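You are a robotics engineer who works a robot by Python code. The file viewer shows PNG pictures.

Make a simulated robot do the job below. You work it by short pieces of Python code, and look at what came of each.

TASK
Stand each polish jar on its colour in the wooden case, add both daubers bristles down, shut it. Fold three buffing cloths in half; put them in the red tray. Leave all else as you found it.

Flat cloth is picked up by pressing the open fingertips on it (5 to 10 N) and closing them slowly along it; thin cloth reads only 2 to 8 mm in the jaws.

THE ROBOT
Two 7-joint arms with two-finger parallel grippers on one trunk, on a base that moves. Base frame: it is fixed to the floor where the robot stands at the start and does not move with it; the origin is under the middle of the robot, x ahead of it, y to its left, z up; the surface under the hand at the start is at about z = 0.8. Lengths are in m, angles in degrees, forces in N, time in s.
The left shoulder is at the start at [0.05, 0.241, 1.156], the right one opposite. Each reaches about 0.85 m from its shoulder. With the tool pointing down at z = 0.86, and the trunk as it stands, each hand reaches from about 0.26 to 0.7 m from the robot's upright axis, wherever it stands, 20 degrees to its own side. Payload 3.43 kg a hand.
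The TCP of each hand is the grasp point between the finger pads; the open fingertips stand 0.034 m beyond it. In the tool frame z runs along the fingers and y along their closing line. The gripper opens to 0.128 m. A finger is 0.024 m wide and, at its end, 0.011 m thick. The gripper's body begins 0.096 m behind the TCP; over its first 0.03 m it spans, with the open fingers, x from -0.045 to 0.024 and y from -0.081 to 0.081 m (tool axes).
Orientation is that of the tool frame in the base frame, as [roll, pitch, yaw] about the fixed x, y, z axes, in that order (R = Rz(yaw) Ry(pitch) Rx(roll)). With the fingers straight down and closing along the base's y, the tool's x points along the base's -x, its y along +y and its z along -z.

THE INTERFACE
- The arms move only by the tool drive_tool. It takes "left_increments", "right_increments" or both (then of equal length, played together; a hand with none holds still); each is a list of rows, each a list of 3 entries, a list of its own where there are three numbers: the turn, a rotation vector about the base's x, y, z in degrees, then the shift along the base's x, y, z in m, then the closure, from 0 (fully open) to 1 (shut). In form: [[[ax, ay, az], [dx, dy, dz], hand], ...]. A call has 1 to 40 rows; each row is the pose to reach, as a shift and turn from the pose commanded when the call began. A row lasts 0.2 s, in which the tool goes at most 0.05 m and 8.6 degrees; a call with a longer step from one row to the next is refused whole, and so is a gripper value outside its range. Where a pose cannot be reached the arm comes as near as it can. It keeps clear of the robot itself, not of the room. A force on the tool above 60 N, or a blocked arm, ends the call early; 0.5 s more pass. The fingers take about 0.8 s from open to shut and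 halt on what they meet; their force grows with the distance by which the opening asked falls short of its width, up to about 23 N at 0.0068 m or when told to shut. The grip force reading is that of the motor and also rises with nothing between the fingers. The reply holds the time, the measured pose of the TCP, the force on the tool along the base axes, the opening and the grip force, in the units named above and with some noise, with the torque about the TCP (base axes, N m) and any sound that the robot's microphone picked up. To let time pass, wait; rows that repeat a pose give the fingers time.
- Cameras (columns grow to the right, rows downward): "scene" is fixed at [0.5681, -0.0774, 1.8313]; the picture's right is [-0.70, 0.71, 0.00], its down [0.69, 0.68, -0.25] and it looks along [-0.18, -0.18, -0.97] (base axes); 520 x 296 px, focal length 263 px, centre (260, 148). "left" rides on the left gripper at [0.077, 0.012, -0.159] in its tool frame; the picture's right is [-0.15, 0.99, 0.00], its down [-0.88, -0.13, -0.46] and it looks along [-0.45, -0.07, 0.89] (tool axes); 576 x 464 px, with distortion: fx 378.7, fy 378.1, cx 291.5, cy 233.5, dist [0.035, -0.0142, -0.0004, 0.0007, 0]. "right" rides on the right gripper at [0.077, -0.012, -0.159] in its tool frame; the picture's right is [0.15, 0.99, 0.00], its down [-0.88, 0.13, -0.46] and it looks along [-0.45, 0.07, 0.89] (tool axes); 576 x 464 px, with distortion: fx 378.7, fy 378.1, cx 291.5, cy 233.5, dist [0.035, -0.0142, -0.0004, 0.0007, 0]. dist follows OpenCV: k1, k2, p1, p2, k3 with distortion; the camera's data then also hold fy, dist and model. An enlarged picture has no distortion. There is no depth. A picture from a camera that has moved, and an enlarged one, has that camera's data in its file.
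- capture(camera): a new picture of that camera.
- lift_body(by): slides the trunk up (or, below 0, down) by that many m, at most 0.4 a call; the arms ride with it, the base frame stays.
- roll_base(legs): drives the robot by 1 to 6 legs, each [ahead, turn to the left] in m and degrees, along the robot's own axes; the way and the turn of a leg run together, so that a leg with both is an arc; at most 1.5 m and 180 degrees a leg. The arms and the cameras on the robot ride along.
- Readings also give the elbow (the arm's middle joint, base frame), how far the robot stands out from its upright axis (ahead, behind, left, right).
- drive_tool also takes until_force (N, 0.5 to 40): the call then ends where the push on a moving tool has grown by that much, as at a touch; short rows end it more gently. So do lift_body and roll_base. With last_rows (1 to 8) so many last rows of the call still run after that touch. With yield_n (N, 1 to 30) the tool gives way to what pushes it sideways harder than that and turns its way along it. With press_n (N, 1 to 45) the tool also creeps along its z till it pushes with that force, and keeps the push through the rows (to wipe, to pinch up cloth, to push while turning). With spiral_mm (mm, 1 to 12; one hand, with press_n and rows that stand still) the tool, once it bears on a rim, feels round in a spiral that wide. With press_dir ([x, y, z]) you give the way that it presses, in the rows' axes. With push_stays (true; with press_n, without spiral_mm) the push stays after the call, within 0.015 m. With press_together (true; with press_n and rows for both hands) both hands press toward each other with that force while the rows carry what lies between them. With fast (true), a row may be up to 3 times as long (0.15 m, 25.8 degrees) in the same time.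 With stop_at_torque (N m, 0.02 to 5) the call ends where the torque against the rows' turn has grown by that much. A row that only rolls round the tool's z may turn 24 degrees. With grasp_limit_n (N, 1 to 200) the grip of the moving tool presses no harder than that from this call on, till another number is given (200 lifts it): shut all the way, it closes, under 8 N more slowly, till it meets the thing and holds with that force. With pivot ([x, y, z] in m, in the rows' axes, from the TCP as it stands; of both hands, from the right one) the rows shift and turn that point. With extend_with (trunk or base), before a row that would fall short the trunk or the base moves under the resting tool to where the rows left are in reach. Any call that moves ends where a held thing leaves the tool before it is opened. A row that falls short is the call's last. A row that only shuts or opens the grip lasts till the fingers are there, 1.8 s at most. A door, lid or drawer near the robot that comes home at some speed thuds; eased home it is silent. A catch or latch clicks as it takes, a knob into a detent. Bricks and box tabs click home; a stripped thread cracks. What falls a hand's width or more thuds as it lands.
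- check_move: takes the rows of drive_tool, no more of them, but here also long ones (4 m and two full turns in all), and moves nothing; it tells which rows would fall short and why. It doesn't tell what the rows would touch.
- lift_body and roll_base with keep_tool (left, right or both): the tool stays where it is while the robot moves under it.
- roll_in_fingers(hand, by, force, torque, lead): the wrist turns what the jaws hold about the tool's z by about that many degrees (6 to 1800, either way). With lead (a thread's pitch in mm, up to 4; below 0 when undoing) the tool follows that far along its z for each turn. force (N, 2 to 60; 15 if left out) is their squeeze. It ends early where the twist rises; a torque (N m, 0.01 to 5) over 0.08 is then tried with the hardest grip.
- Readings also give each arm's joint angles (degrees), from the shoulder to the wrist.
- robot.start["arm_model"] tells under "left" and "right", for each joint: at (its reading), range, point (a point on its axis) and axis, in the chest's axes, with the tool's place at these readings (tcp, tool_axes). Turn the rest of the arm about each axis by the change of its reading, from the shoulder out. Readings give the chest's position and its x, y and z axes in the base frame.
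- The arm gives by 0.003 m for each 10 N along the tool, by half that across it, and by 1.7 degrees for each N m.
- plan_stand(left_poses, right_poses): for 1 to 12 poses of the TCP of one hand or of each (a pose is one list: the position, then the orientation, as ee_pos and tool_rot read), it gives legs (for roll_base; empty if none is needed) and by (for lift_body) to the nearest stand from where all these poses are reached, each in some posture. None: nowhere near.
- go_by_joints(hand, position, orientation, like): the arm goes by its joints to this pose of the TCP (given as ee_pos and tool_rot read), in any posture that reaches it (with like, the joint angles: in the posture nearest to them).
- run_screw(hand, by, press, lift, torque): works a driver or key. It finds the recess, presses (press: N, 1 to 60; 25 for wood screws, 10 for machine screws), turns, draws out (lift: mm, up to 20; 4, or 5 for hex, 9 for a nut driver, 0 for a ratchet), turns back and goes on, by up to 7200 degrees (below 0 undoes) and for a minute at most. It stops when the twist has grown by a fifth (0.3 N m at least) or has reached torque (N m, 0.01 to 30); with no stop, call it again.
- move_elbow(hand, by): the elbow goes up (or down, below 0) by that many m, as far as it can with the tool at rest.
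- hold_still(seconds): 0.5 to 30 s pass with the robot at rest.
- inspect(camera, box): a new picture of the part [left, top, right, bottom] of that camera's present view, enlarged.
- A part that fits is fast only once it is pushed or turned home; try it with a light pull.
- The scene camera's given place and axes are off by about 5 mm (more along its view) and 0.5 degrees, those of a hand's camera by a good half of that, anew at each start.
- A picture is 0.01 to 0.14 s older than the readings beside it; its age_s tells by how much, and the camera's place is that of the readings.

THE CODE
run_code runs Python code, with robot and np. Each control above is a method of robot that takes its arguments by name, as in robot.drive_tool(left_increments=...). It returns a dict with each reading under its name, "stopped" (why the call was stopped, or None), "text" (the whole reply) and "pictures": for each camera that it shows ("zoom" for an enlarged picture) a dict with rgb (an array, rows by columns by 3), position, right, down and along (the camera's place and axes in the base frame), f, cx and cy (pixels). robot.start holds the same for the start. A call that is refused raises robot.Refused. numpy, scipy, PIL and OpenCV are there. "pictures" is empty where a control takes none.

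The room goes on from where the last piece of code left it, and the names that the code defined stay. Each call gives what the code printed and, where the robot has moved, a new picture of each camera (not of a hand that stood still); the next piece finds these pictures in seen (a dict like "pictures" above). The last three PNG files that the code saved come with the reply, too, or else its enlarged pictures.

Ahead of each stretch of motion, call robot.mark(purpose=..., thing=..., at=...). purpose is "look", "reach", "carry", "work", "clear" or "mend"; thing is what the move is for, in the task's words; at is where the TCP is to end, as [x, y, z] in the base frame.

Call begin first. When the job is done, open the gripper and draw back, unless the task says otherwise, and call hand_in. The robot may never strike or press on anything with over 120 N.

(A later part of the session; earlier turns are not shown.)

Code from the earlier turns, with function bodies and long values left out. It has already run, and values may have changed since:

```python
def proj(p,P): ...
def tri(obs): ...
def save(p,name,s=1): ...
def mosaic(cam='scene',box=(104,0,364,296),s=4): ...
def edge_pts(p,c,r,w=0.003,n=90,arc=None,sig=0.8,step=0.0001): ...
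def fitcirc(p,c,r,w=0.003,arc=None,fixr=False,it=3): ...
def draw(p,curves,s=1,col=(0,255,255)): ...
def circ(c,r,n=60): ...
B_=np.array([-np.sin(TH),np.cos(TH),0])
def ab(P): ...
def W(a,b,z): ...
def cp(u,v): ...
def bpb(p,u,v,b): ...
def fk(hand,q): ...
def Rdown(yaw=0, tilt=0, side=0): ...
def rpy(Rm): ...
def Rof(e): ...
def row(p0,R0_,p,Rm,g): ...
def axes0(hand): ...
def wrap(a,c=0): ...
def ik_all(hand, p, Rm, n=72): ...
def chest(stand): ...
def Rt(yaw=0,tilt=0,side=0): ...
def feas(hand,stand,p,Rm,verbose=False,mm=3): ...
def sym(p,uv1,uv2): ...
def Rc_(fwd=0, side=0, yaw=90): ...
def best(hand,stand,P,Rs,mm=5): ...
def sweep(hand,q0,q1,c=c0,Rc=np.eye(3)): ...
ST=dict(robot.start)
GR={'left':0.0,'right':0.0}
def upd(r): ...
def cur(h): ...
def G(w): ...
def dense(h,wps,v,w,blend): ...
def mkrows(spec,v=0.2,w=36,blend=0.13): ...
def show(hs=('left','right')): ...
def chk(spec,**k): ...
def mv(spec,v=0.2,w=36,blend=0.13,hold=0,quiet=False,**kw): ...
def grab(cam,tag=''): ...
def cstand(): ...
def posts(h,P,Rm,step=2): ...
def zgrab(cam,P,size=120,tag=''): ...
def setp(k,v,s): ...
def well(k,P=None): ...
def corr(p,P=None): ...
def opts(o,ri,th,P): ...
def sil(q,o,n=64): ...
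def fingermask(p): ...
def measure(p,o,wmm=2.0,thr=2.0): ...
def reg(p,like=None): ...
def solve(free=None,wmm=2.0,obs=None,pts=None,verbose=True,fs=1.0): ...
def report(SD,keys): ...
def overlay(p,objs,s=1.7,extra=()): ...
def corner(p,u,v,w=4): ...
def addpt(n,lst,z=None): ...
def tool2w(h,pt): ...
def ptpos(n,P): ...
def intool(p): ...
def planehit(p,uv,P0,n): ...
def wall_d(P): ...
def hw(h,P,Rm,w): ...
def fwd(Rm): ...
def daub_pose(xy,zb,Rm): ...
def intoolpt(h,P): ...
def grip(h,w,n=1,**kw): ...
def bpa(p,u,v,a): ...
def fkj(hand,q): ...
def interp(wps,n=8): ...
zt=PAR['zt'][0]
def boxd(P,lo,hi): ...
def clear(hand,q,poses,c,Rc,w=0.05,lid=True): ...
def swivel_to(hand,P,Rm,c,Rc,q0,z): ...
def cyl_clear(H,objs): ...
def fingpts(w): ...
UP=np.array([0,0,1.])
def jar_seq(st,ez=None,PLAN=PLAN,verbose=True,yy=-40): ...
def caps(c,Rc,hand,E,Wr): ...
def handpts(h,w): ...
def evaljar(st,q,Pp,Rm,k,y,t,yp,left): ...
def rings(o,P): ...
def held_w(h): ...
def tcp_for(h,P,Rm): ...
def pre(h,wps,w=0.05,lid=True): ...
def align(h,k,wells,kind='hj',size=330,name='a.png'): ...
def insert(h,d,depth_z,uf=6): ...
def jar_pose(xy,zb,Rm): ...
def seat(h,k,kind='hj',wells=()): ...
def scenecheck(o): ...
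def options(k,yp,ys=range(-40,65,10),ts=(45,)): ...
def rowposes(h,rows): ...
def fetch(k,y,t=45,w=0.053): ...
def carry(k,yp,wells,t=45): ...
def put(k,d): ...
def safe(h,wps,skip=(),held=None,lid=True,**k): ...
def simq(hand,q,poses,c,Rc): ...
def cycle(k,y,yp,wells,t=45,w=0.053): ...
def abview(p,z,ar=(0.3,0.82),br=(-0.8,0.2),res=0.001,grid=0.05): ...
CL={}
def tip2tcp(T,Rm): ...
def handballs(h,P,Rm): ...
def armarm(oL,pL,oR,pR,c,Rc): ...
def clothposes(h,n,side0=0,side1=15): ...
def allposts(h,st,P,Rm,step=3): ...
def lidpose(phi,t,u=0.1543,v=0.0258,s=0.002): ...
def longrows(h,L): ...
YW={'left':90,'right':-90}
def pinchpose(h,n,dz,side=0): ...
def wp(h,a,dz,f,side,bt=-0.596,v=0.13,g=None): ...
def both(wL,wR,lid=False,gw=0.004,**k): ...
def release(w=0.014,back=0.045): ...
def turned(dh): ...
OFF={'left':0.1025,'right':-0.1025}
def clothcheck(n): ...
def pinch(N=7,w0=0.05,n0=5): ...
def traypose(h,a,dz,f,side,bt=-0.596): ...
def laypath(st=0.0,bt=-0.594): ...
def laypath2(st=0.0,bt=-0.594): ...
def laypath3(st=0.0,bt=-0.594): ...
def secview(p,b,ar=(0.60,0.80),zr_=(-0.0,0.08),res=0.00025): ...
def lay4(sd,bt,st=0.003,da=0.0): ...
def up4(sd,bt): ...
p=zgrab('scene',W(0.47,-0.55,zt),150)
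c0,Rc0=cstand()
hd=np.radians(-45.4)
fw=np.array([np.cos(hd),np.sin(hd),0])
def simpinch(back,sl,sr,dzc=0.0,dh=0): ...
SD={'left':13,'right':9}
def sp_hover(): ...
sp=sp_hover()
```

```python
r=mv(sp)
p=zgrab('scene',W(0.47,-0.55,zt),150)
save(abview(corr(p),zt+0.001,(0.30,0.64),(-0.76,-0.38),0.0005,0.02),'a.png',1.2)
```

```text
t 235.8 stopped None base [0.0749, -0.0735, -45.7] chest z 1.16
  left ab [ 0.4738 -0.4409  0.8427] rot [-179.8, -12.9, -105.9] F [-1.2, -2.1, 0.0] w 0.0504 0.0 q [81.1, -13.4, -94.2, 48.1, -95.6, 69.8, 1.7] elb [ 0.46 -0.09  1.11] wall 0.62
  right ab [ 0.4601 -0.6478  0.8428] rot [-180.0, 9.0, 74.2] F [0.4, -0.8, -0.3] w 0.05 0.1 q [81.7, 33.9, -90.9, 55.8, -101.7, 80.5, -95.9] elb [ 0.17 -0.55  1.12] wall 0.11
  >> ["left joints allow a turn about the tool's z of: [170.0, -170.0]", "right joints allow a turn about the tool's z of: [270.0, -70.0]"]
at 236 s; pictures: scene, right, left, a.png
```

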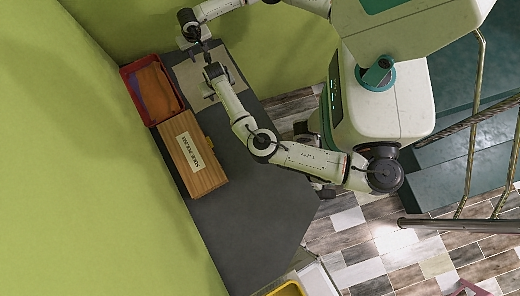

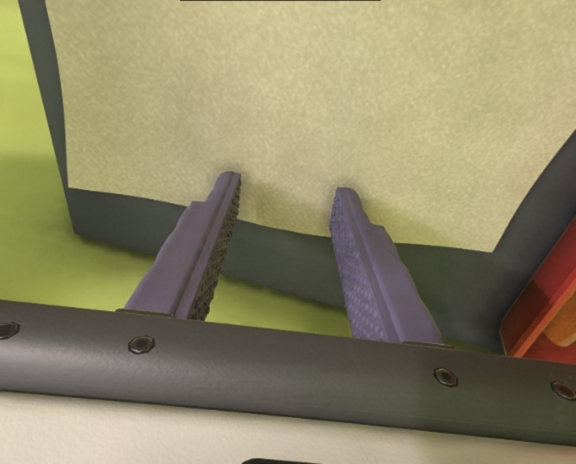

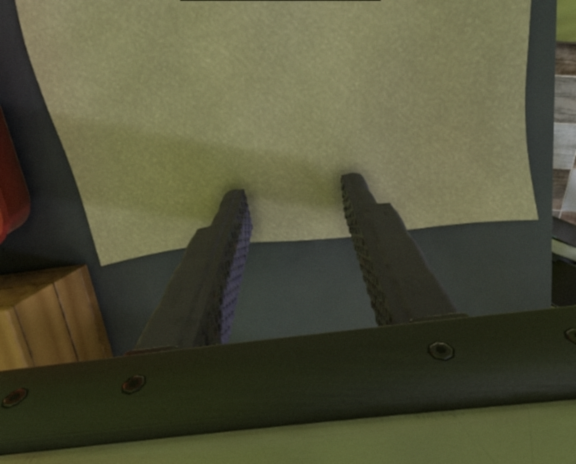

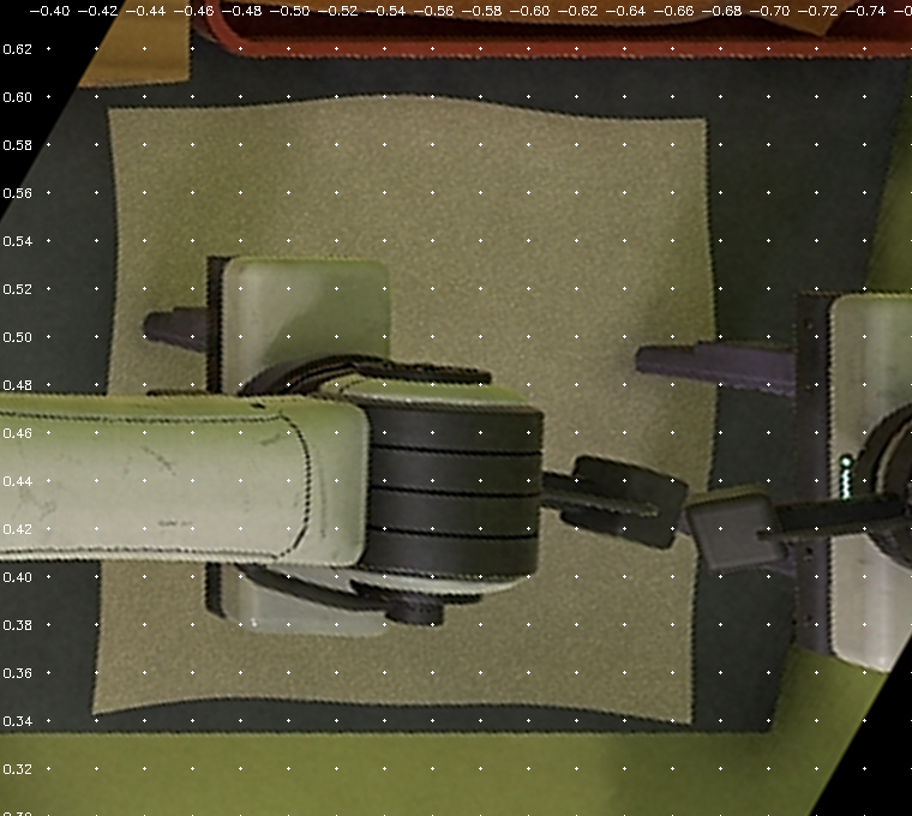

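```python
robot.mark(purpose='work',thing='beige buffing cloth',at=[round(float(x),3) for x in pinchpose('left','beige',0.0,SD['left'])[0]])
r=pinch()
p=zgrab('scene',W(0.47,-0.55,zt),150)
save(abview(corr(p),zt+0.001,(0.30,0.64),(-0.76,-0.38),0.0005,0.02),'a.png',1.2)
```

```text
t 244.7 stopped None base [0.0749, -0.0735, -45.7] chest z 1.16
  left ab [ 0.4759 -0.4434  0.8374] rot [-179.7, -13.2, -105.7] F [0.4, -0.8, 7.3] w 0.0023 23.4 q [80.4, -14.3, -94.3, 45.9, -95.8, 69.1, 0.6] elb [ 0.46 -0.09  1.11] wall 0.62
  right ab [ 0.4597 -0.6493  0.8366] rot [179.8, 9.0, 74.1] F [-1.4, 1.0, 7.1] w 0.007 8.3 q [80.9, 33.6, -90.8, 54.8, -101.8, 79.6, -96.4] elb [ 0.17 -0.55  1.12] wall 0.11
at 245 s; pictures: scene, right, left, a.png
```

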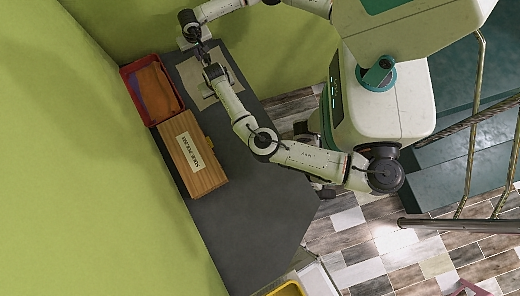

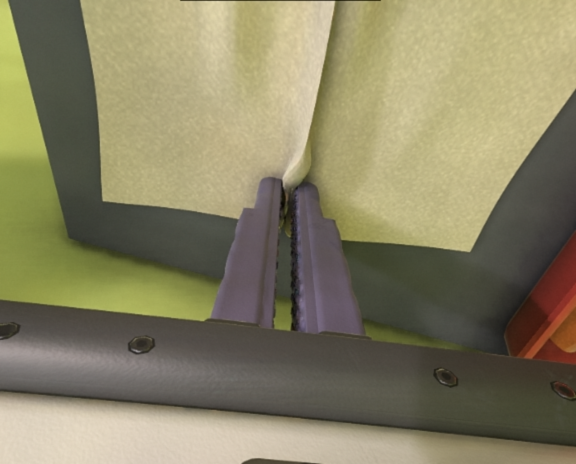

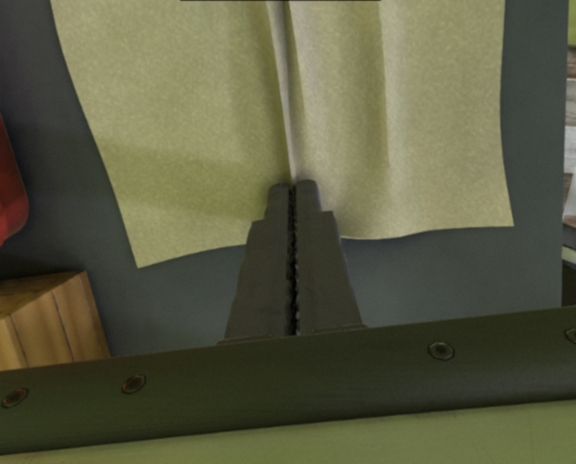

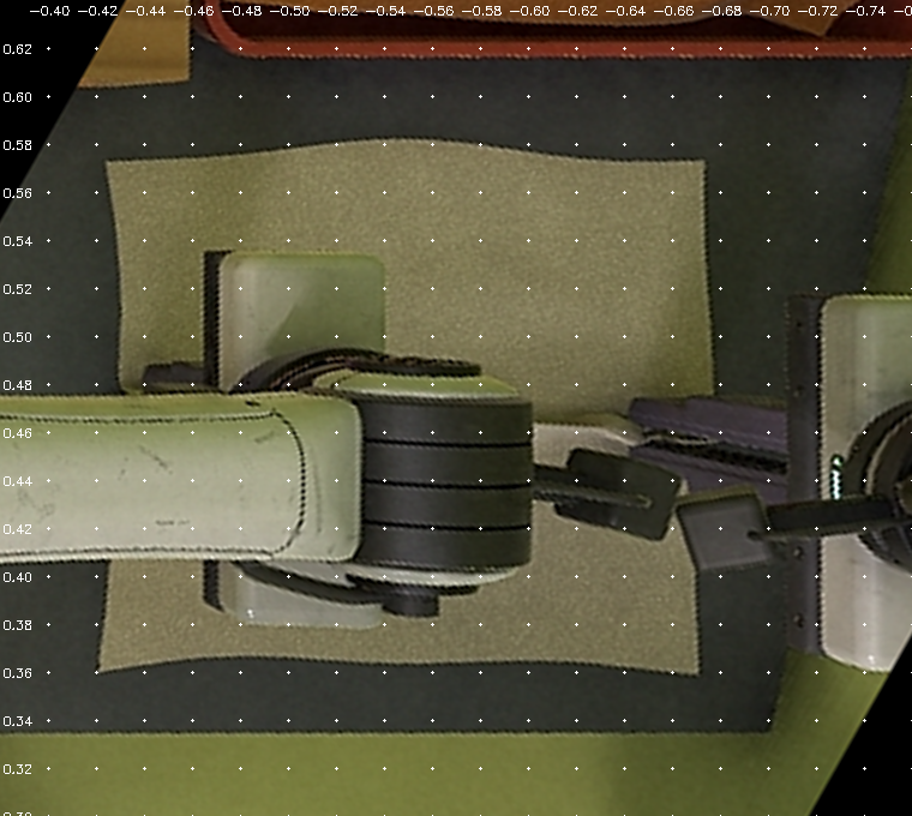

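```python
r=robot.inspect(camera='right',box=[220,110,360,260])
print({k:v for k,v in r.items() if 'grip' in k or k=='t'})
print(r['text'][:900])
```

```text
{}
3.08 times; it has an f, cx and cy of its own
at 245 s; pictures: 568_zoom.png
```

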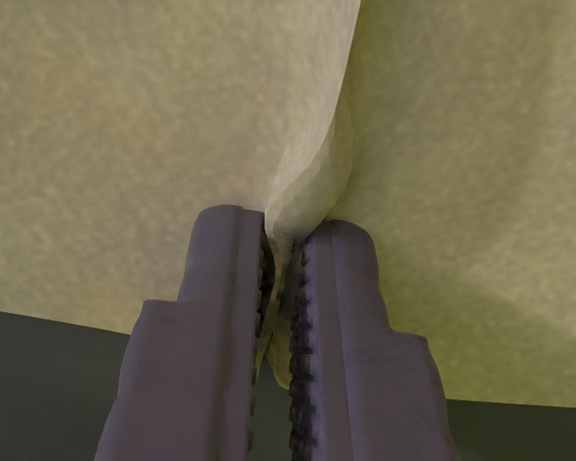

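```python
r=upd(robot.drive_tool(right_increments=[[[0,0,0],[0,0,0],1.0]]*2));show()
print(r['text'][:1500])
z=robot.inspect(camera='right',box=[220,110,360,260])
```

```text
t 245.2 stopped None base [0.0749, -0.0735, -45.7] chest z 1.16
  left ab [ 0.4759 -0.4434  0.8374] rot [-179.7, -13.2, -105.7] F [0.4, -0.8, 7.3] w 0.0023 22.9 q [80.4, -14.3, -94.3, 45.9, -95.8, 69.1, 0.6] elb [ 0.46 -0.09  1.11] wall 0.62
  right ab [ 0.4597 -0.6493  0.8366] rot [179.8, 9.0, 74.1] F [-1.3, 1.1, 7.2] w 0.007 8.0 q [80.9, 33.6, -90.8, 54.8, -101.8, 79.6, -96.4] elb [ 0.17 -0.55  1.12] wall 0.11
t: 245.2
left_ee_pos: [0.3382, -0.5556, 0.8374]
left_tool_rot: [-179.7, -13.2, -105.7]
left_wrist_force: [0.4, -0.8, 7.3]
left_mean force: [0.4, -0.83, 7.28]
left_wrist_torque: [0.21, -0.16, -0.01]
left_grip_width: 0.0023
left_grip_force: 22.9
left_joint angles: [80.4, -14.3, -94.3, 45.9, -95.8, 69.1, 0.6]
left_elbow: [0.416, -0.214, 1.109]
right_ee_pos: [0.2668, -0.7495, 0.8366]
right_tool_rot: [179.8, 9.0, 74.1]
right_wrist_force: [-1.3, 1.1, 7.2]
right_mean force: [-1.38, 1.09, 7.08]
right_wrist_torque: [-0.07, -0.12, 0.13]
right_grip_width: 0.007
right_grip_force: 8.0
right_joint angles: [80.9, 33.6, -90.8, 54.8, -101.8, 79.6, -96.4]
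right_elbow: [0.014, -0.577, 1.117]
right joints allow a turn about the tool's z of: [270.0, -70.0]
trunk travel left (down, up): [-0.331, 0.07]
robot x, y, heading: [0.0749, -0.0735, -45.7]
stands out: [0.68, 0.28, 0.3, 0.45]
chest position: [0.0723, -0.0726, 1.16]
chest axes: [[0.7037, -0.7105, 0.0015], [0.7105, 0.7037, -0.0008], [-0.0005, 0.0016, 1.0]]
at 245 s; pictures: scene, 570_zoom.png
```

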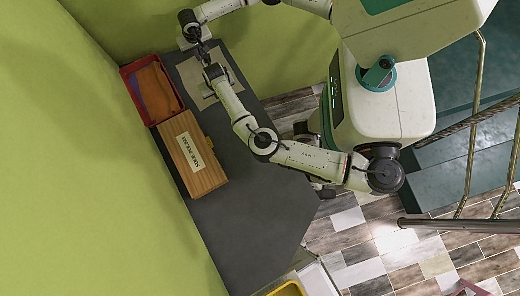

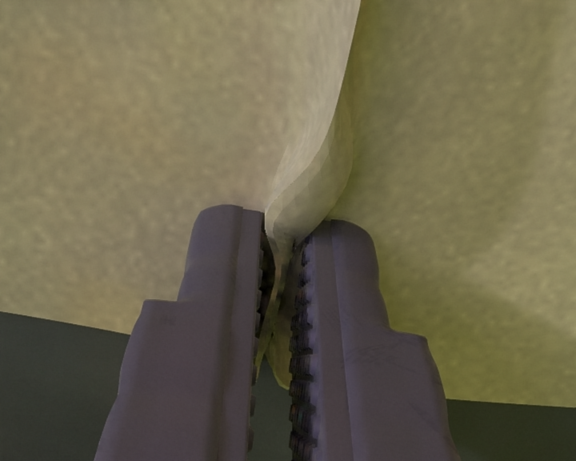

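```python
robot.mark(purpose='mend',thing='beige buffing cloth',at=[round(float(x),3) for x in cur('right')[0]])
r=upd(robot.drive_tool(right_increments=[[[0,0,0],[0,0,0],G(0.012)],[[0,0,0],[0,0,0],1.0],[[0,0,0],[0,0,0],1.0]]));show()
z=robot.inspect(camera='right',box=[220,110,360,260])
```

```text
t 251.9 stopped None base [0.0749, -0.0735, -45.7] chest z 1.16
  left ab [ 0.4759 -0.4434  0.8374] rot [-179.8, -13.1, -105.7] F [0.3, -0.6, 7.0] w 0.0023 23.1 q [80.4, -14.3, -94.3, 45.9, -95.7, 69.2, 0.6] elb [ 0.46 -0.09  1.11] wall 0.62
  right ab [ 0.46   -0.65    0.8368] rot [179.9, 9.0, 74.1] F [-0.7, 0.9, 3.0] w 0.0034 4.5 q [81.0, 33.4, -90.9, 54.5, -101.7, 79.7, -96.6] elb [ 0.17 -0.55  1.12] wall 0.11
at 252 s; pictures: scene, right, 573_zoom.png
```

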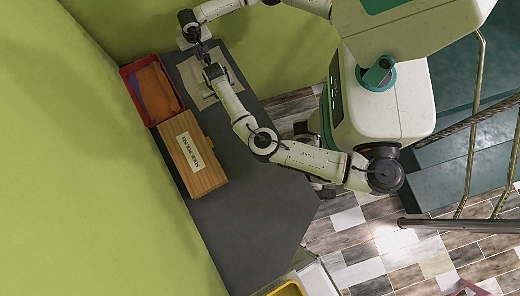

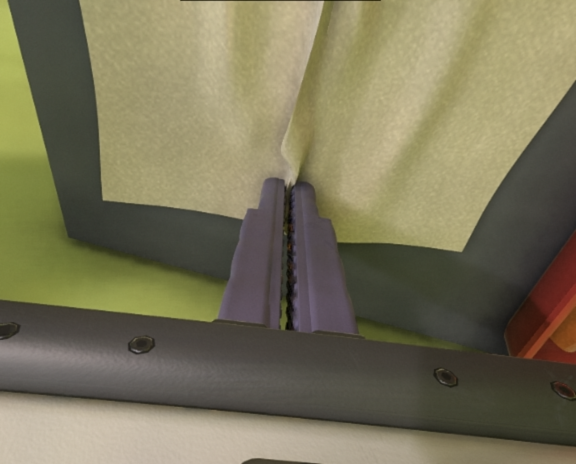

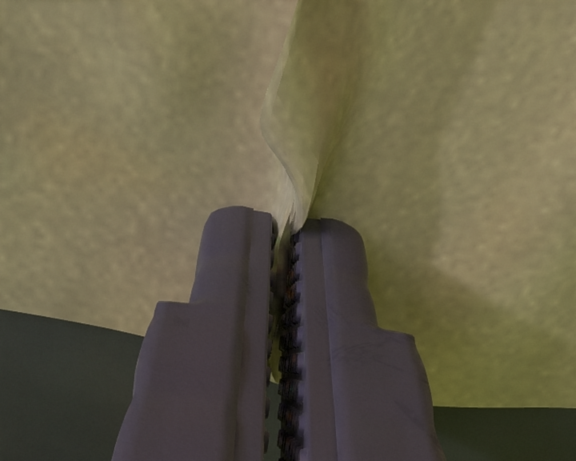

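```python
r=upd(robot.drive_tool(right_increments=[[[0,0,0],[0,0,0],1.0]]*2,grasp_limit_n=200));show()
print([l for l in r['text'].split('\n') if not l.startswith(('left_','right_'))])
```

```text
t 252.4 stopped None base [0.0749, -0.0735, -45.7] chest z 1.16
  left ab [ 0.4759 -0.4434  0.8374] rot [-179.8, -13.1, -105.7] F [0.3, -0.3, 7.9] w 0.0023 23.0 q [80.4, -14.3, -94.3, 45.9, -95.7, 69.1, 0.6] elb [ 0.46 -0.09  1.11] wall 0.62
  right ab [ 0.46   -0.65    0.8368] rot [179.9, 8.9, 74.1] F [-0.6, 0.8, 3.2] w 0.0034 4.7 q [81.0, 33.4, -90.8, 54.4, -101.7, 79.7, -96.7] elb [ 0.17 -0.55  1.12] wall 0.11
['t: 252.4', "right joints allow a turn about the tool's z of: [270.0, -70.0]", 'trunk travel left (down, up): [-0.331, 0.07]', 'robot x, y, heading: [0.0749, -0.0735, -45.7]', 'stands out: [0.68, 0.28, 0.3, 0.45]', 'chest position: [0.0724, -0.0729, 1.16]', 'chest axes: [[0.7038, -0.7104, 0.0011], [0.7104, 0.7038, -0.0006], [-0.0003, 0.0012, 1.0]]']
at 252 s; pictures: scene
```

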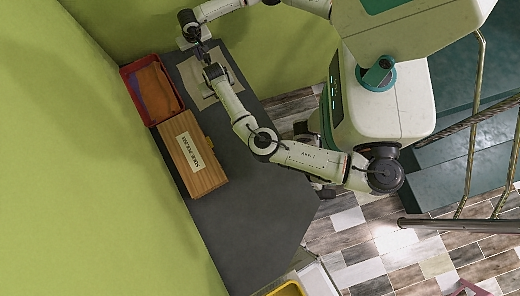

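```python
robot.mark(purpose='work',thing='beige buffing cloth',at=[round(float(x),3) for x in pinchpose('left','beige',0.17,SD['left'])[0]])
GR['left']=GR['right']=1.0
sp={h:[(cur(h)[0]+0.032*UP+(-0.001 if h=='left' else 0.002)*B_,None,1.0,0.04)] for h in('left','right')}
r=mv(sp)
z=robot.inspect(camera='right',box=[200,90,380,260])
```

```text
t 254.6 stopped None base [0.0749, -0.0735, -45.7] chest z 1.16
  left ab [ 0.4741 -0.4444  0.8639] rot [-180.0, -13.0, -105.8] F [-1.2, -1.5, -1.2] w 0.0023 22.8 q [83.1, -13.7, -92.9, 48.0, -94.4, 71.6, 1.5] elb [ 0.46 -0.09  1.12] wall 0.62
  right ab [ 0.46   -0.6479  0.8641] rot [179.9, 9.0, 74.1] F [0.6, -1.9, -0.1] w 0.0034 4.6 q [83.6, 34.7, -90.3, 57.2, -101.3, 82.7, -95.6] elb [ 0.17 -0.56  1.13] wall 0.11
  >> ["left joints allow a turn about the tool's z of: [170.0, -170.0]", "right joints allow a turn about the tool's z of: [270.0, -70.0]"]
at 255 s; pictures: scene, right, left, 578_zoom.png
```

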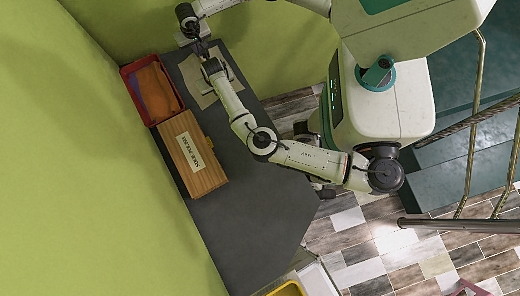

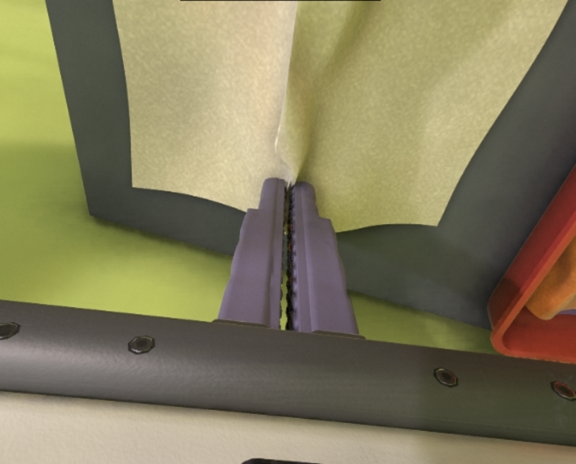

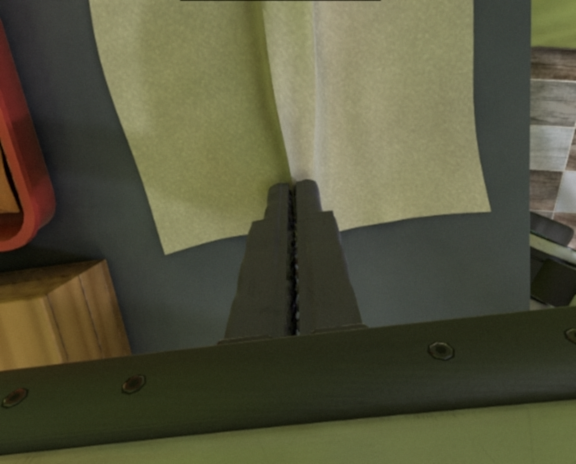

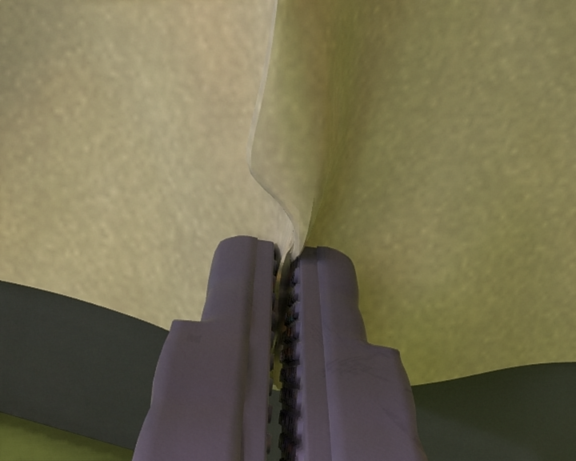

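```python
def wq(h,a,dz,f,side,b,v):
    Rm=Rc_(f,side,YW[h]);return (tip2tcp(W(a,b,zt+dz),Rm),Rm,1.0,v)
sp={'left':[wq('left',0.474,0.135,0,13,-0.452,0.09),wq('left',0.50,0.165,6,15,-0.454,0.09),wq('left',0.545,0.175,16,18,-0.459,0.09)],
    'right':[wq('right',0.461,0.135,0,9,-0.653,0.09),wq('right',0.493,0.165,6,10,-0.655,0.09),wq('right',0.545,0.175,16,12,-0.660,0.09)]}
if both(sp['left'],sp['right'],blend=0.2):
    r=mv(sp,blend=0.2)
    p=zgrab('scene',W(0.55,-0.55,zt+0.1),150)
    save(p['rgb'],'b.png',2)
    c,Rc=cstand();d=0.043*fw
    for h in('left','right'):
        P,Rm=cur(h);o,m=clear(h,ST[h+'_joint angles'],[(P+d,Rm)],c+d,Rc,0.004,False);print(h,m,wall_d(o[0][1]))
```

```text
L {'shelf': 0.209, 'lid': 9.0, 'back': 0.202, 'side': 0.211, 'table': 0.249, 'lim': 9.47, 'err': 0.0} [ 98.  -9. -90.  55. -99.  76.   4.] [ 0.48 -0.08  1.2 ]
R {'shelf': 0.677, 'lid': 9.0, 'back': 0.204, 'side': 0.049, 'table': 0.253, 'lim': 22.26, 'err': 0.0} [  95.   32.  -85.   54. -101.   82.  -95.] [ 0.18 -0.55  1.19]
armarm 0.021 rows 14 every row is in reach
R elbow wall [0.11, 0.11, 0.11, 0.11, 0.11, 0.12, 0.12] hand [0.043, 0.043, 0.043, 0.043, 0.046, 0.049, 0.052]
t 257.9 stopped None base [0.0749, -0.0735, -45.7] chest z 1.16
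  left ab [ 0.5361 -0.4486  1.0081] rot [-163.0, -17.4, -110.6] F [-2.2, -3.7, 0.4] w 0.0023 23.4 q [98.9, -9.5, -91.4, 55.5, -98.6, 75.9, 4.1] elb [ 0.48 -0.08  1.21] wall 0.64
  right ab [ 0.5358 -0.653   1.0085] rot [163.8, 11.7, 71.0] F [1.3, 1.2, -1.0] w 0.0034 4.3 q [94.8, 31.5, -84.5, 54.0, -101.6, 81.8, -95.5] elb [ 0.18 -0.55  1.18] wall 0.12
  >> ["left joints allow a turn about the tool's z of: [170.0, -170.0]", "right joints allow a turn about the tool's z of: [270.0, -70.0]"]
left {'shelf': 0.199, 'lid': 9.0, 'back': 0.165, 'side': 0.211, 'table': 0.299, 'lim': 13.588, 'err': 0.0} [0.62772063]
right {'shelf': 0.666, 'lid': 9.0, 'back': 0.166, 'side': 0.046, 'table': 0.338, 'lim': 33.223, 'err': 0.0} [0.1058037]
at 258 s; pictures: scene, right, left, b.png
```

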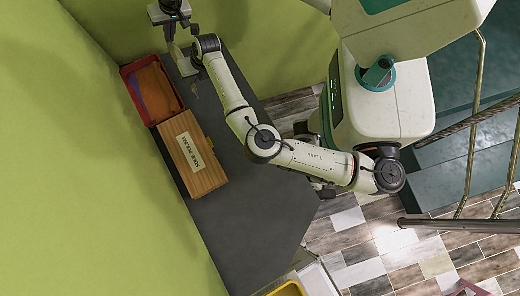

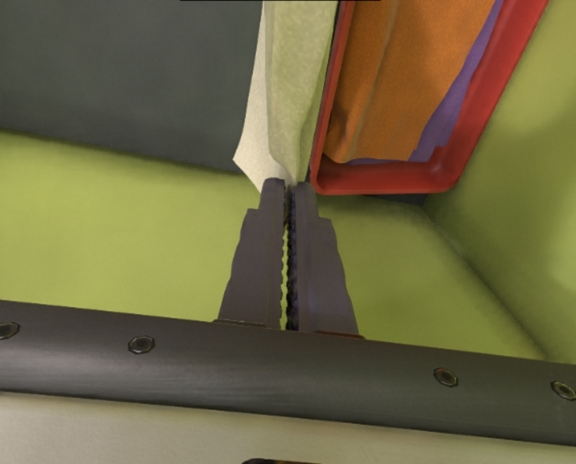

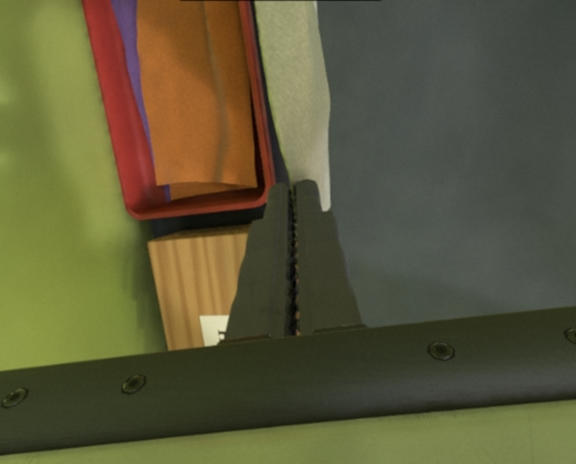

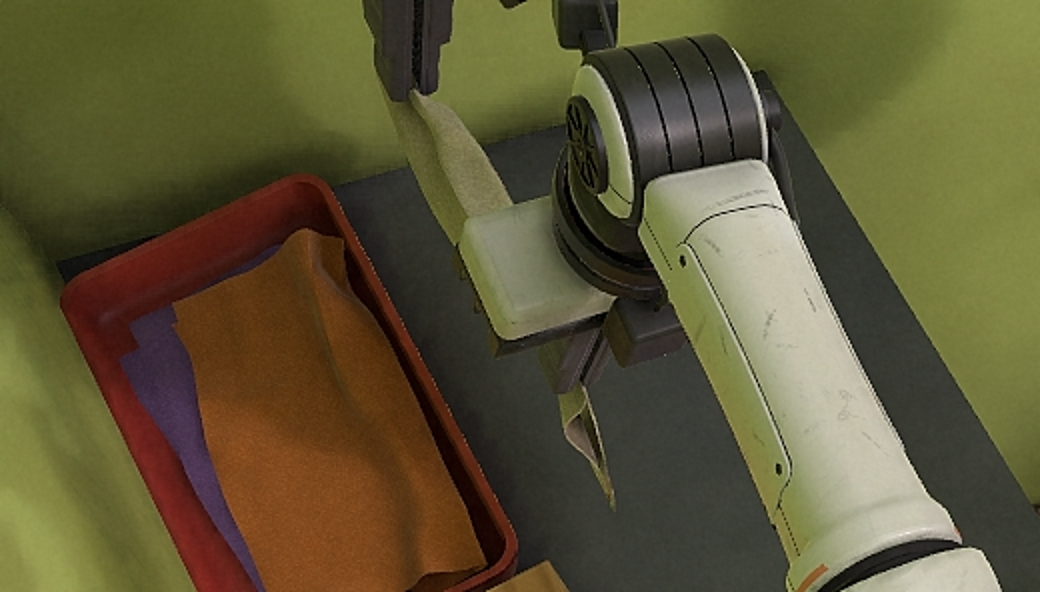

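```python
robot.mark(purpose='carry',thing='beige buffing cloth',at=[round(float(x),3) for x in wq('left',0.668,0.034,40,22,-0.4965,0.05)[0]])
r=upd(robot.roll_base(legs=[[0.042,0]]));show()
bL,bR=-0.4965,-0.697
cL=[(0.65,0.178,33,20,-0.490,0.12),(0.715,0.163,48,22,bL,0.11),(0.755,0.152,53,22,bL,0.08),(0.772,0.144,55,22,bL,0.05)]
cR=[(0.651,0.178,33,12,-0.6905,0.12),(0.716,0.163,48,13,bR,0.11),(0.756,0.152,53,13,bR,0.08),(0.773,0.144,55,13,bR,0.05)]
sp={'left':[wq('left',*x) for x in cL],'right':[wq('right',*x) for x in cR]}
print(both(sp['left'],sp['right'],blend=0.2))
```

```text
t 259.2 stopped None base [0.099, -0.105, -45.3] chest z 1.16
  left ab [ 0.5711 -0.4697  1.0083] rot [-163.1, -17.3, -110.7] F [-0.4, -3.5, -0.9] w 0.0023 23.0 q [98.9, -9.5, -91.3, 55.4, -98.5, 75.9, 4.0] elb [ 0.51 -0.1   1.21] wall 0.63
  right ab [ 0.5703 -0.6741  1.0088] rot [163.7, 11.7, 71.0] F [-0.2, 1.3, -1.7] w 0.0034 4.2 q [94.8, 31.6, -84.5, 54.1, -101.7, 81.7, -95.5] elb [ 0.22 -0.57  1.18] wall 0.11
L {'shelf': 0.196, 'lid': 9.0, 'back': 0.01, 'side': 0.211, 'table': 0.24, 'lim': 12.218, 'err': 0.0} [  83.  -11.  -93.   42. -149.   59.    1.] [ 0.51 -0.1   1.12]
R {'shelf': 0.664, 'lid': 9.0, 'back': 0.01, 'side': 0.044, 'table': 0.247, 'lim': 15.546, 'err': 0.0} [  81.   11.  -70.   18.  -96.   32. -116.] [ 0.29 -0.49  1.12]
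armarm 0.031 rows 13 every row is in reach
R elbow wall [0.11, 0.1, 0.11, 0.12, 0.14, 0.17, 0.19] hand [0.039, 0.038, 0.039, 0.042, 0.047, 0.05, 0.052]
True
at 259 s; pictures: scene, right, left
```

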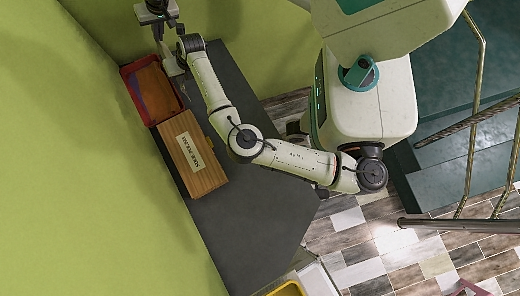

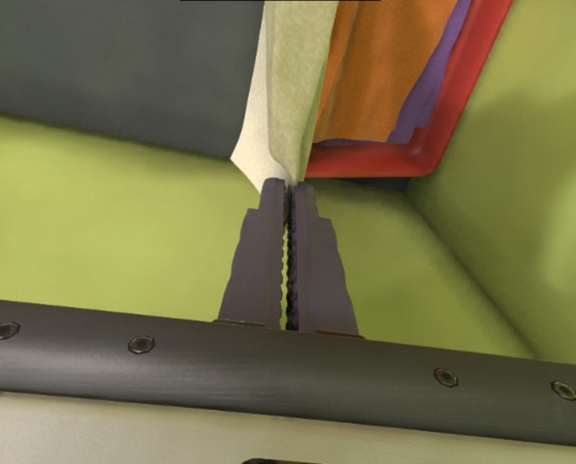

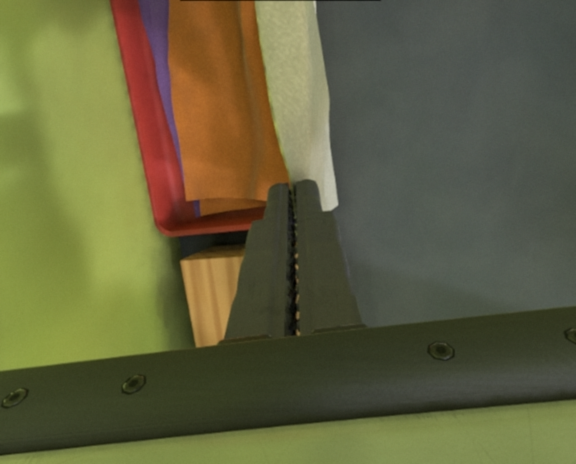

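```python
bL,bR=-0.498,-0.696
cL=[(0.65,0.178,33,20,-0.4915,0.12),(0.715,0.163,48,22,bL,0.11),(0.755,0.152,53,22,bL,0.08),(0.772,0.144,55,22,bL,0.05)]
cR=[(0.651,0.178,33,12,-0.690,0.12),(0.716,0.163,48,13,bR,0.11),(0.756,0.152,53,13,bR,0.08),(0.773,0.144,55,13,bR,0.05)]
sp={'left':[wq('left',*x) for x in cL],'right':[wq('right',*x) for x in cR]}
if both(sp['left'],sp['right'],blend=0.2):
    r=mv(sp,blend=0.2)
pl=grab('left');pr=grab('right')
ps=zgrab('scene',W(0.76,-0.58,zt+0.06),130)
rowsI=[]
for b,pc in((-0.48,pl),(-0.54,pl),(-0.64,pr),(-0.70,pr)):
    rowsI.append(np.vstack([secview(corr(pc),b,ar=(0.73,0.82),zr_=(0,0.08),res=0.0003),secview(corr(ps),b,ar=(0.73,0.82),zr_=(0,0.08),res=0.0003)]))
save(np.hstack(rowsI),'a.png',1.1)
save(ps['rgb'],'b.png',2)
```

```text
L {'shelf': 0.197, 'lid': 9.0, 'back': 0.01, 'side': 0.211, 'table': 0.24, 'lim': 11.739, 'err': 0.0} [  83.  -11.  -93.   41. -149.   58.    1.] [ 0.51 -0.1   1.12]
R {'shelf': 0.664, 'lid': 9.0, 'back': 0.01, 'side': 0.044, 'table': 0.247, 'lim': 16.64, 'err': 0.0} [  81.   12.  -71.   19.  -96.   32. -115.] [ 0.29 -0.5   1.12]
armarm 0.031 rows 13 every row is in reach
R elbow wall [0.11, 0.1, 0.11, 0.12, 0.14, 0.17, 0.19] hand [0.039, 0.038, 0.04, 0.043, 0.048, 0.051, 0.053]
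t 265.2 stopped None base [0.0992, -0.1052, -45.3] chest z 1.16
  left ab [ 0.7468 -0.4853  0.963 ] rot [-122.9, -12.6, -124.0] F [-1.6, -3.4, 1.2] w 0.0023 22.9 q [91.1, -13.1, -113.8, 41.2, -131.5, 52.7, 9.2] elb [ 0.5  -0.11  1.16] wall 0.61
  right ab [ 0.7459 -0.6882  0.9642] rot [124.4, 7.5, 63.5] F [-1.5, 0.3, -0.4] w 0.0034 4.1 q [80.9, 12.3, -71.1, 19.5, -97.0, 32.0, -113.5] elb [ 0.29 -0.5   1.12] wall 0.19
  >> ["left joints allow a turn about the tool's z of: [160.0, -180.0]", "right joints allow a turn about the tool's z of: [290.0, -60.0]"]
at 265 s; pictures: scene, right, left, a.png, b.png
```

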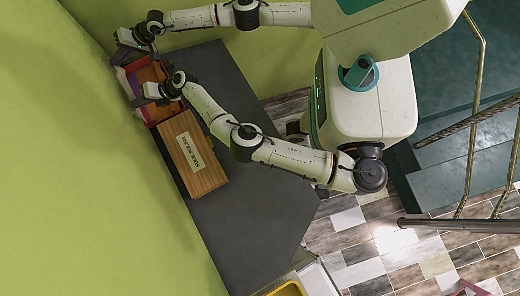

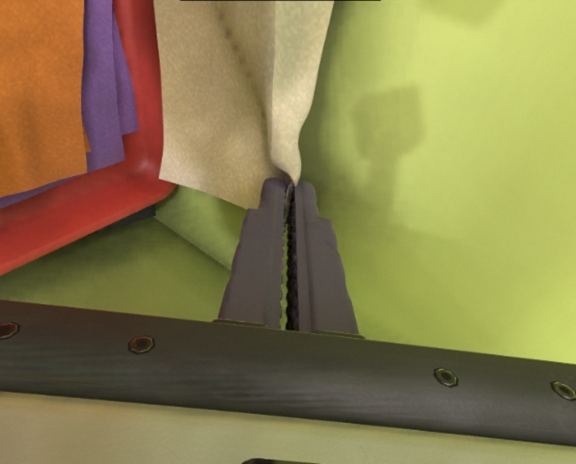

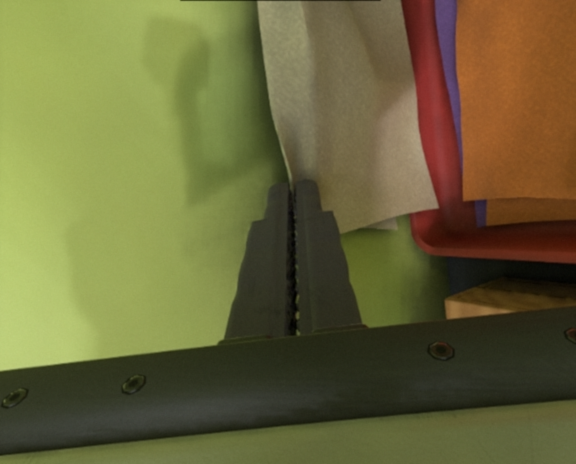

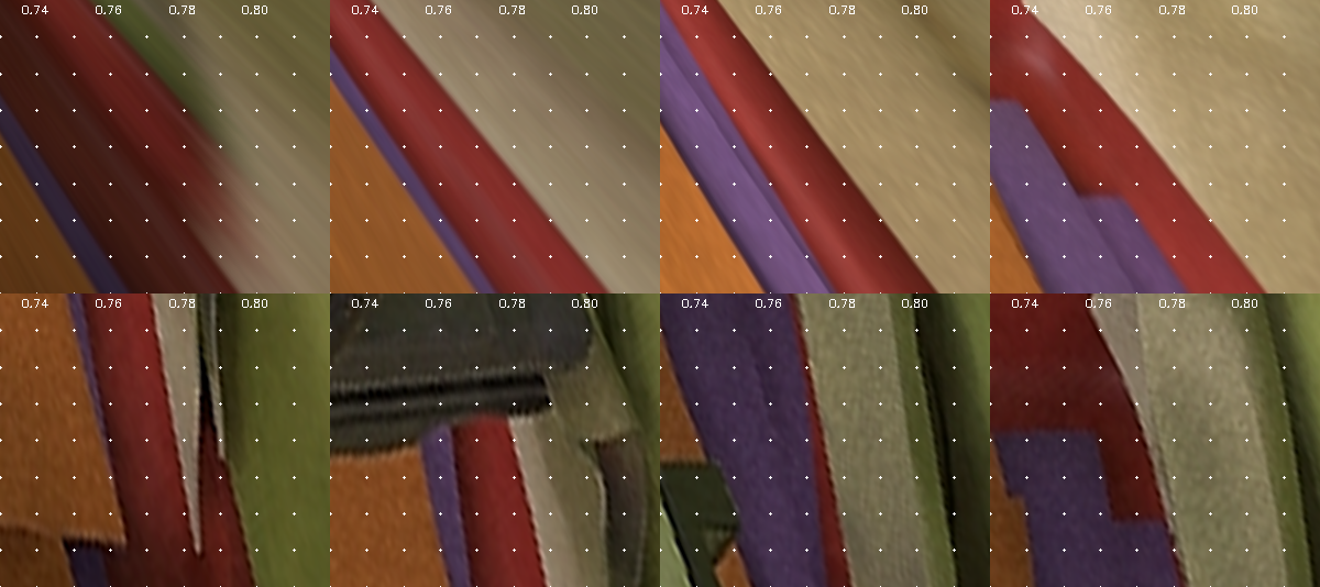

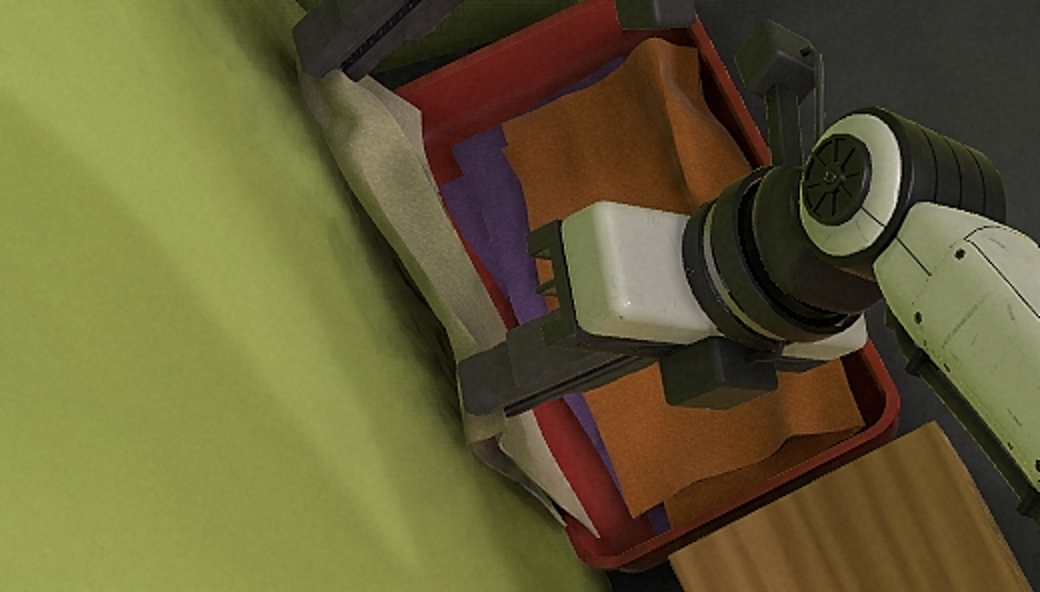

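```python
for nm,pc,uv,us in(('near-left',pl,(438,208),(598/2,535/2)),('far-left',pl,(397,229),(563/2,522/2)),('near-right',pr,(160,178),(418/2,110/2))):
    try:
        o=tri([(corr(pc),uv),(corr(ps),us)]);P=o[0] if isinstance(o,tuple) else o
        print(nm,(ab(P)-[0,0,zt]).round(4),o[1] if isinstance(o,tuple) else '')
    except Exception as e: print('err',e)
```

```text
err not enough values to unpack (expected 3, got 2)
err not enough values to unpack (expected 3, got 2)
err not enough values to unpack (expected 3, got 2)
at 265 s; pictures: none, as the robot has not moved
```

```python
for nm,pc,uv,us in(('near-left',pl,(438,208),(598/2,535/2)),('far-left',pl,(397,229),(563/2,522/2)),('near-right',pr,(160,178),(418/2,110/2))):
    P,e=tri([(corr(pc),*uv),(corr(ps),*us)])
    print(nm,(ab(P)-[0,0,zt]).round(4),np.round(e,4))
```

```text
near-left [ 0.7837 -0.48    0.0146] [0.0012 0.0012]
far-left [ 0.7863 -0.4709  0.0572] [0.0005 0.0005]
near-right [ 0.764  -0.7255  0.047 ] [0.0004 0.0004]
at 265 s; pictures: none, as the robot has not moved
```

```python
pL=[(0.768,0.128,54,22,-0.499,0.03),(0.750,0.112,52,22,-0.499,0.05),(0.723,0.091,48,22,-0.4985,0.05),(0.696,0.068,44,22,-0.498,0.05),(0.677,0.050,42,22,-0.498,0.04),(0.669,0.039,41,22,-0.498,0.03)]
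pR=[(0.771,0.109,55,13,-0.6955,0.06),(0.753,0.096,52,13,-0.6955,0.046),(0.725,0.080,48,13,-0.696,0.047),(0.697,0.062,44,13,-0.696,0.047),(0.677,0.049,42,13,-0.696,0.037),(0.668,0.040,41,13,-0.696,0.03)]
sp={'left':[wq('left',*x) for x in pL],'right':[wq('right',*x) for x in pR]}
if both(sp['left'],sp['right'],blend=0.15):
    r=mv(sp,blend=0.15)
    p=zgrab('scene',W(0.70,-0.6,zt+0.02),130)
    save(abview(corr(p),zt+0.022,(0.58,0.82),(-0.80,-0.42),0.0005,0.02),'a.png',1.3)
    save(p['rgb'],'b.png',2)
```

```text
L {'shelf': 0.2, 'lid': 9.0, 'back': 0.01, 'side': 0.211, 'table': 0.18, 'lim': 11.317, 'err': 0.0} [  74.  -11.  -90.   51. -149.   64.    8.] [ 0.5  -0.1   1.08]
R {'shelf': 0.663, 'lid': 9.0, 'back': 0.011, 'side': 0.041, 'table': 0.191, 'lim': 14.302, 'err': 0.0} [  74.   32.  -82.   52. -110.   40.  -90.] [ 0.21 -0.56  1.09]
armarm 0.039 rows 19 every row is in reach
R elbow wall [0.19, 0.2, 0.18, 0.16, 0.15, 0.13, 0.12, 0.11, 0.11, 0.11] hand [0.053, 0.053, 0.051, 0.048, 0.045, 0.042, 0.04, 0.038, 0.036, 0.035]
t 269.9 stopped None base [0.0992, -0.1052, -45.3] chest z 1.16
  left ab [ 0.6479 -0.4854  0.8649] rot [-136.7, -16.2, -120.5] F [-2.3, -2.9, 0.1] w 0.0023 22.9 q [84.8, -13.7, -112.0, 50.4, -129.4, 56.8, 17.8] elb [ 0.5  -0.11  1.12] wall 0.61
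  right ab [ 0.6465 -0.6888  0.8665] rot [138.0, 9.8, 65.5] F [0.6, 0.4, 0.7] w 0.0034 4.2 q [74.2, 31.9, -82.1, 51.8, -110.5, 39.3, -89.4] elb [ 0.21 -0.57  1.09] wall 0.11
  >> ["left joints allow a turn about the tool's z of: [110.0, -170.0]", "right joints allow a turn about the tool's z of: [290.0, -80.0]"]
at 270 s; pictures: scene, right, left, a.png, b.png
```

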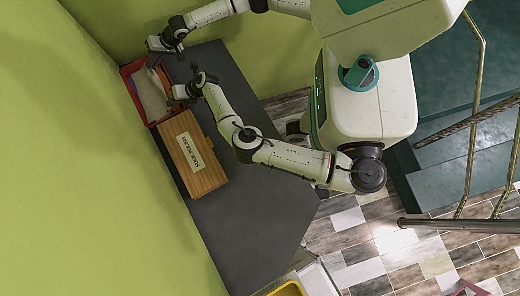

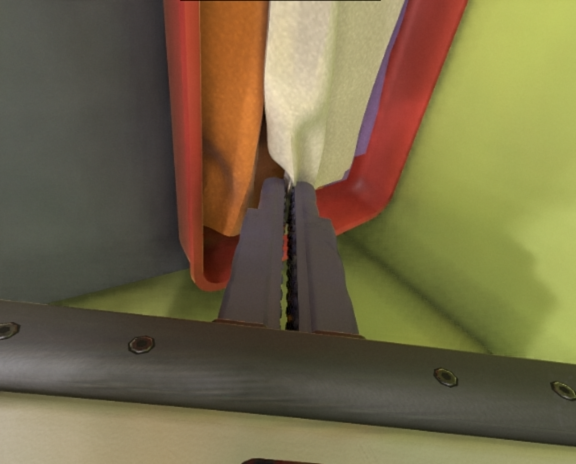

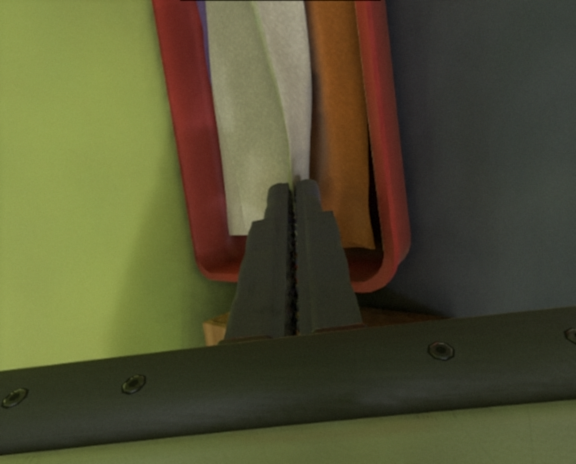

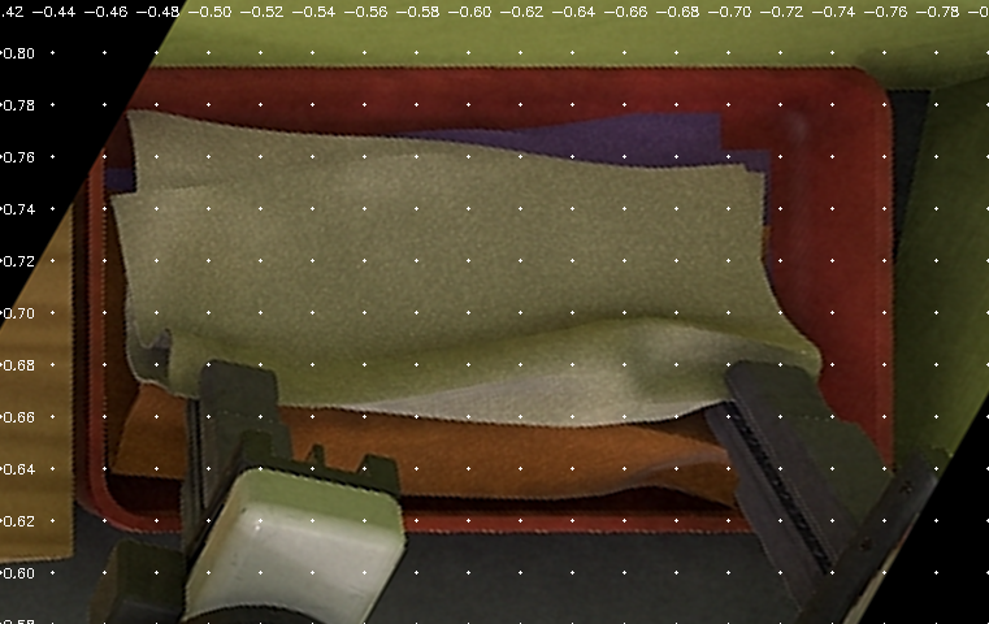

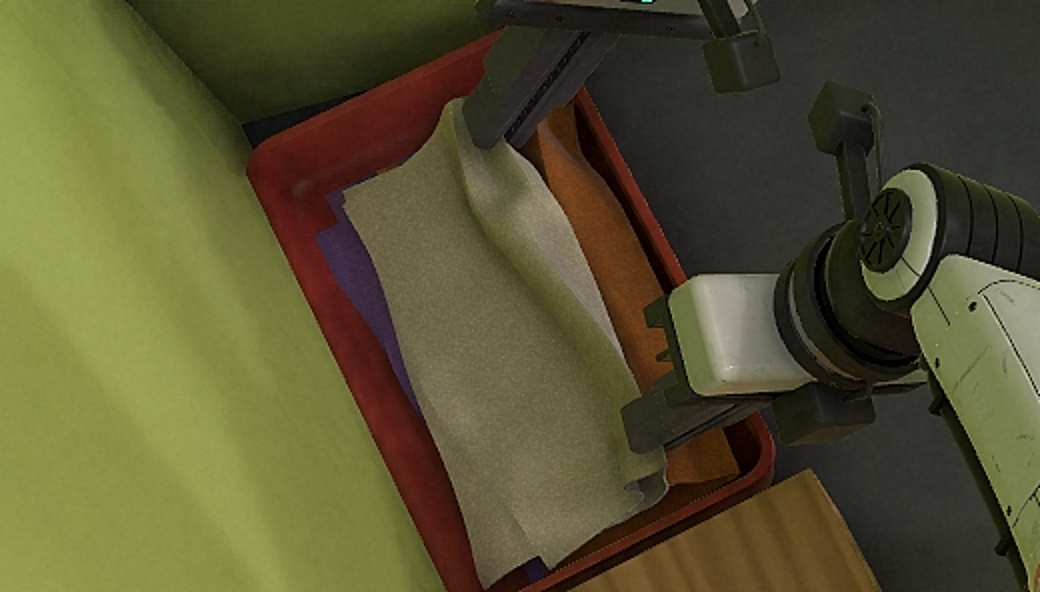

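```python
robot.mark(purpose='clear',thing='beige buffing cloth',at=[round(float(x),3) for x in cur('left')[0]-0.04*cur('left')[1][:,2]+0.012*UP])
release()
sp={}
for h in('left','right'):
    p0,Rm=cur(h);d=-Rm[:,2];d=d-0.6*(d@B_)*B_;d/=np.linalg.norm(d)
    sp[h]=[(p0+0.035*d,None,None,0.06),(p0+0.04*d+0.012*UP,None,None,0.06)]
if both(sp['left'],sp['right'],gw=0.014): r=mv(sp)
p=zgrab('scene',W(0.70,-0.6,zt+0.02),130)
save(abview(corr(p),zt+0.022,(0.58,0.82),(-0.80,-0.42),0.0005,0.02),'a.png',1.3)
save(p['rgb'],'b.png',2)
```

```text
L {'shelf': 0.197, 'lid': 9.0, 'back': 0.111, 'side': 0.21, 'table': 0.183, 'lim': 11.545, 'err': 0.0} [  78.   -9.  -89.   61. -146.   73.   11.] [ 0.51 -0.09  1.09]
R {'shelf': 0.667, 'lid': 9.0, 'back': 0.112, 'side': 0.023, 'table': 0.193, 'lim': 50.825, 'err': 0.0} [  77.   40.  -82.   65. -113.   45.  -83.] [ 0.17 -0.59  1.11]
armarm 0.039 rows 6 every row is in reach
R elbow wall [0.1, 0.09, 0.08] hand [0.035, 0.034, 0.034]
t 272.3 stopped None base [0.0992, -0.1052, -45.3] chest z 1.16
  left ab [ 0.6219 -0.4794  0.9067] rot [-136.7, -16.2, -120.5] F [-2.1, -1.9, -0.3] w 0.0144 0.1 q [90.5, -11.3, -109.6, 61.0, -128.1, 63.4, 21.0] elb [ 0.51 -0.1   1.16] wall 0.62
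  right ab [ 0.6203 -0.6853  0.9091] rot [138.0, 9.8, 65.5] F [0.2, 0.4, 0.7] w 0.0135 0.2 q [77.3, 39.8, -81.9, 65.0, -113.0, 44.7, -83.4] elb [ 0.17 -0.59  1.11] wall 0.08
  >> ["left joints allow a turn about the tool's z of: [140.0, -170.0]", "right joints allow a turn about the tool's z of: [290.0, -90.0]"]
at 272 s; pictures: scene, right, left, a.png, b.png
```

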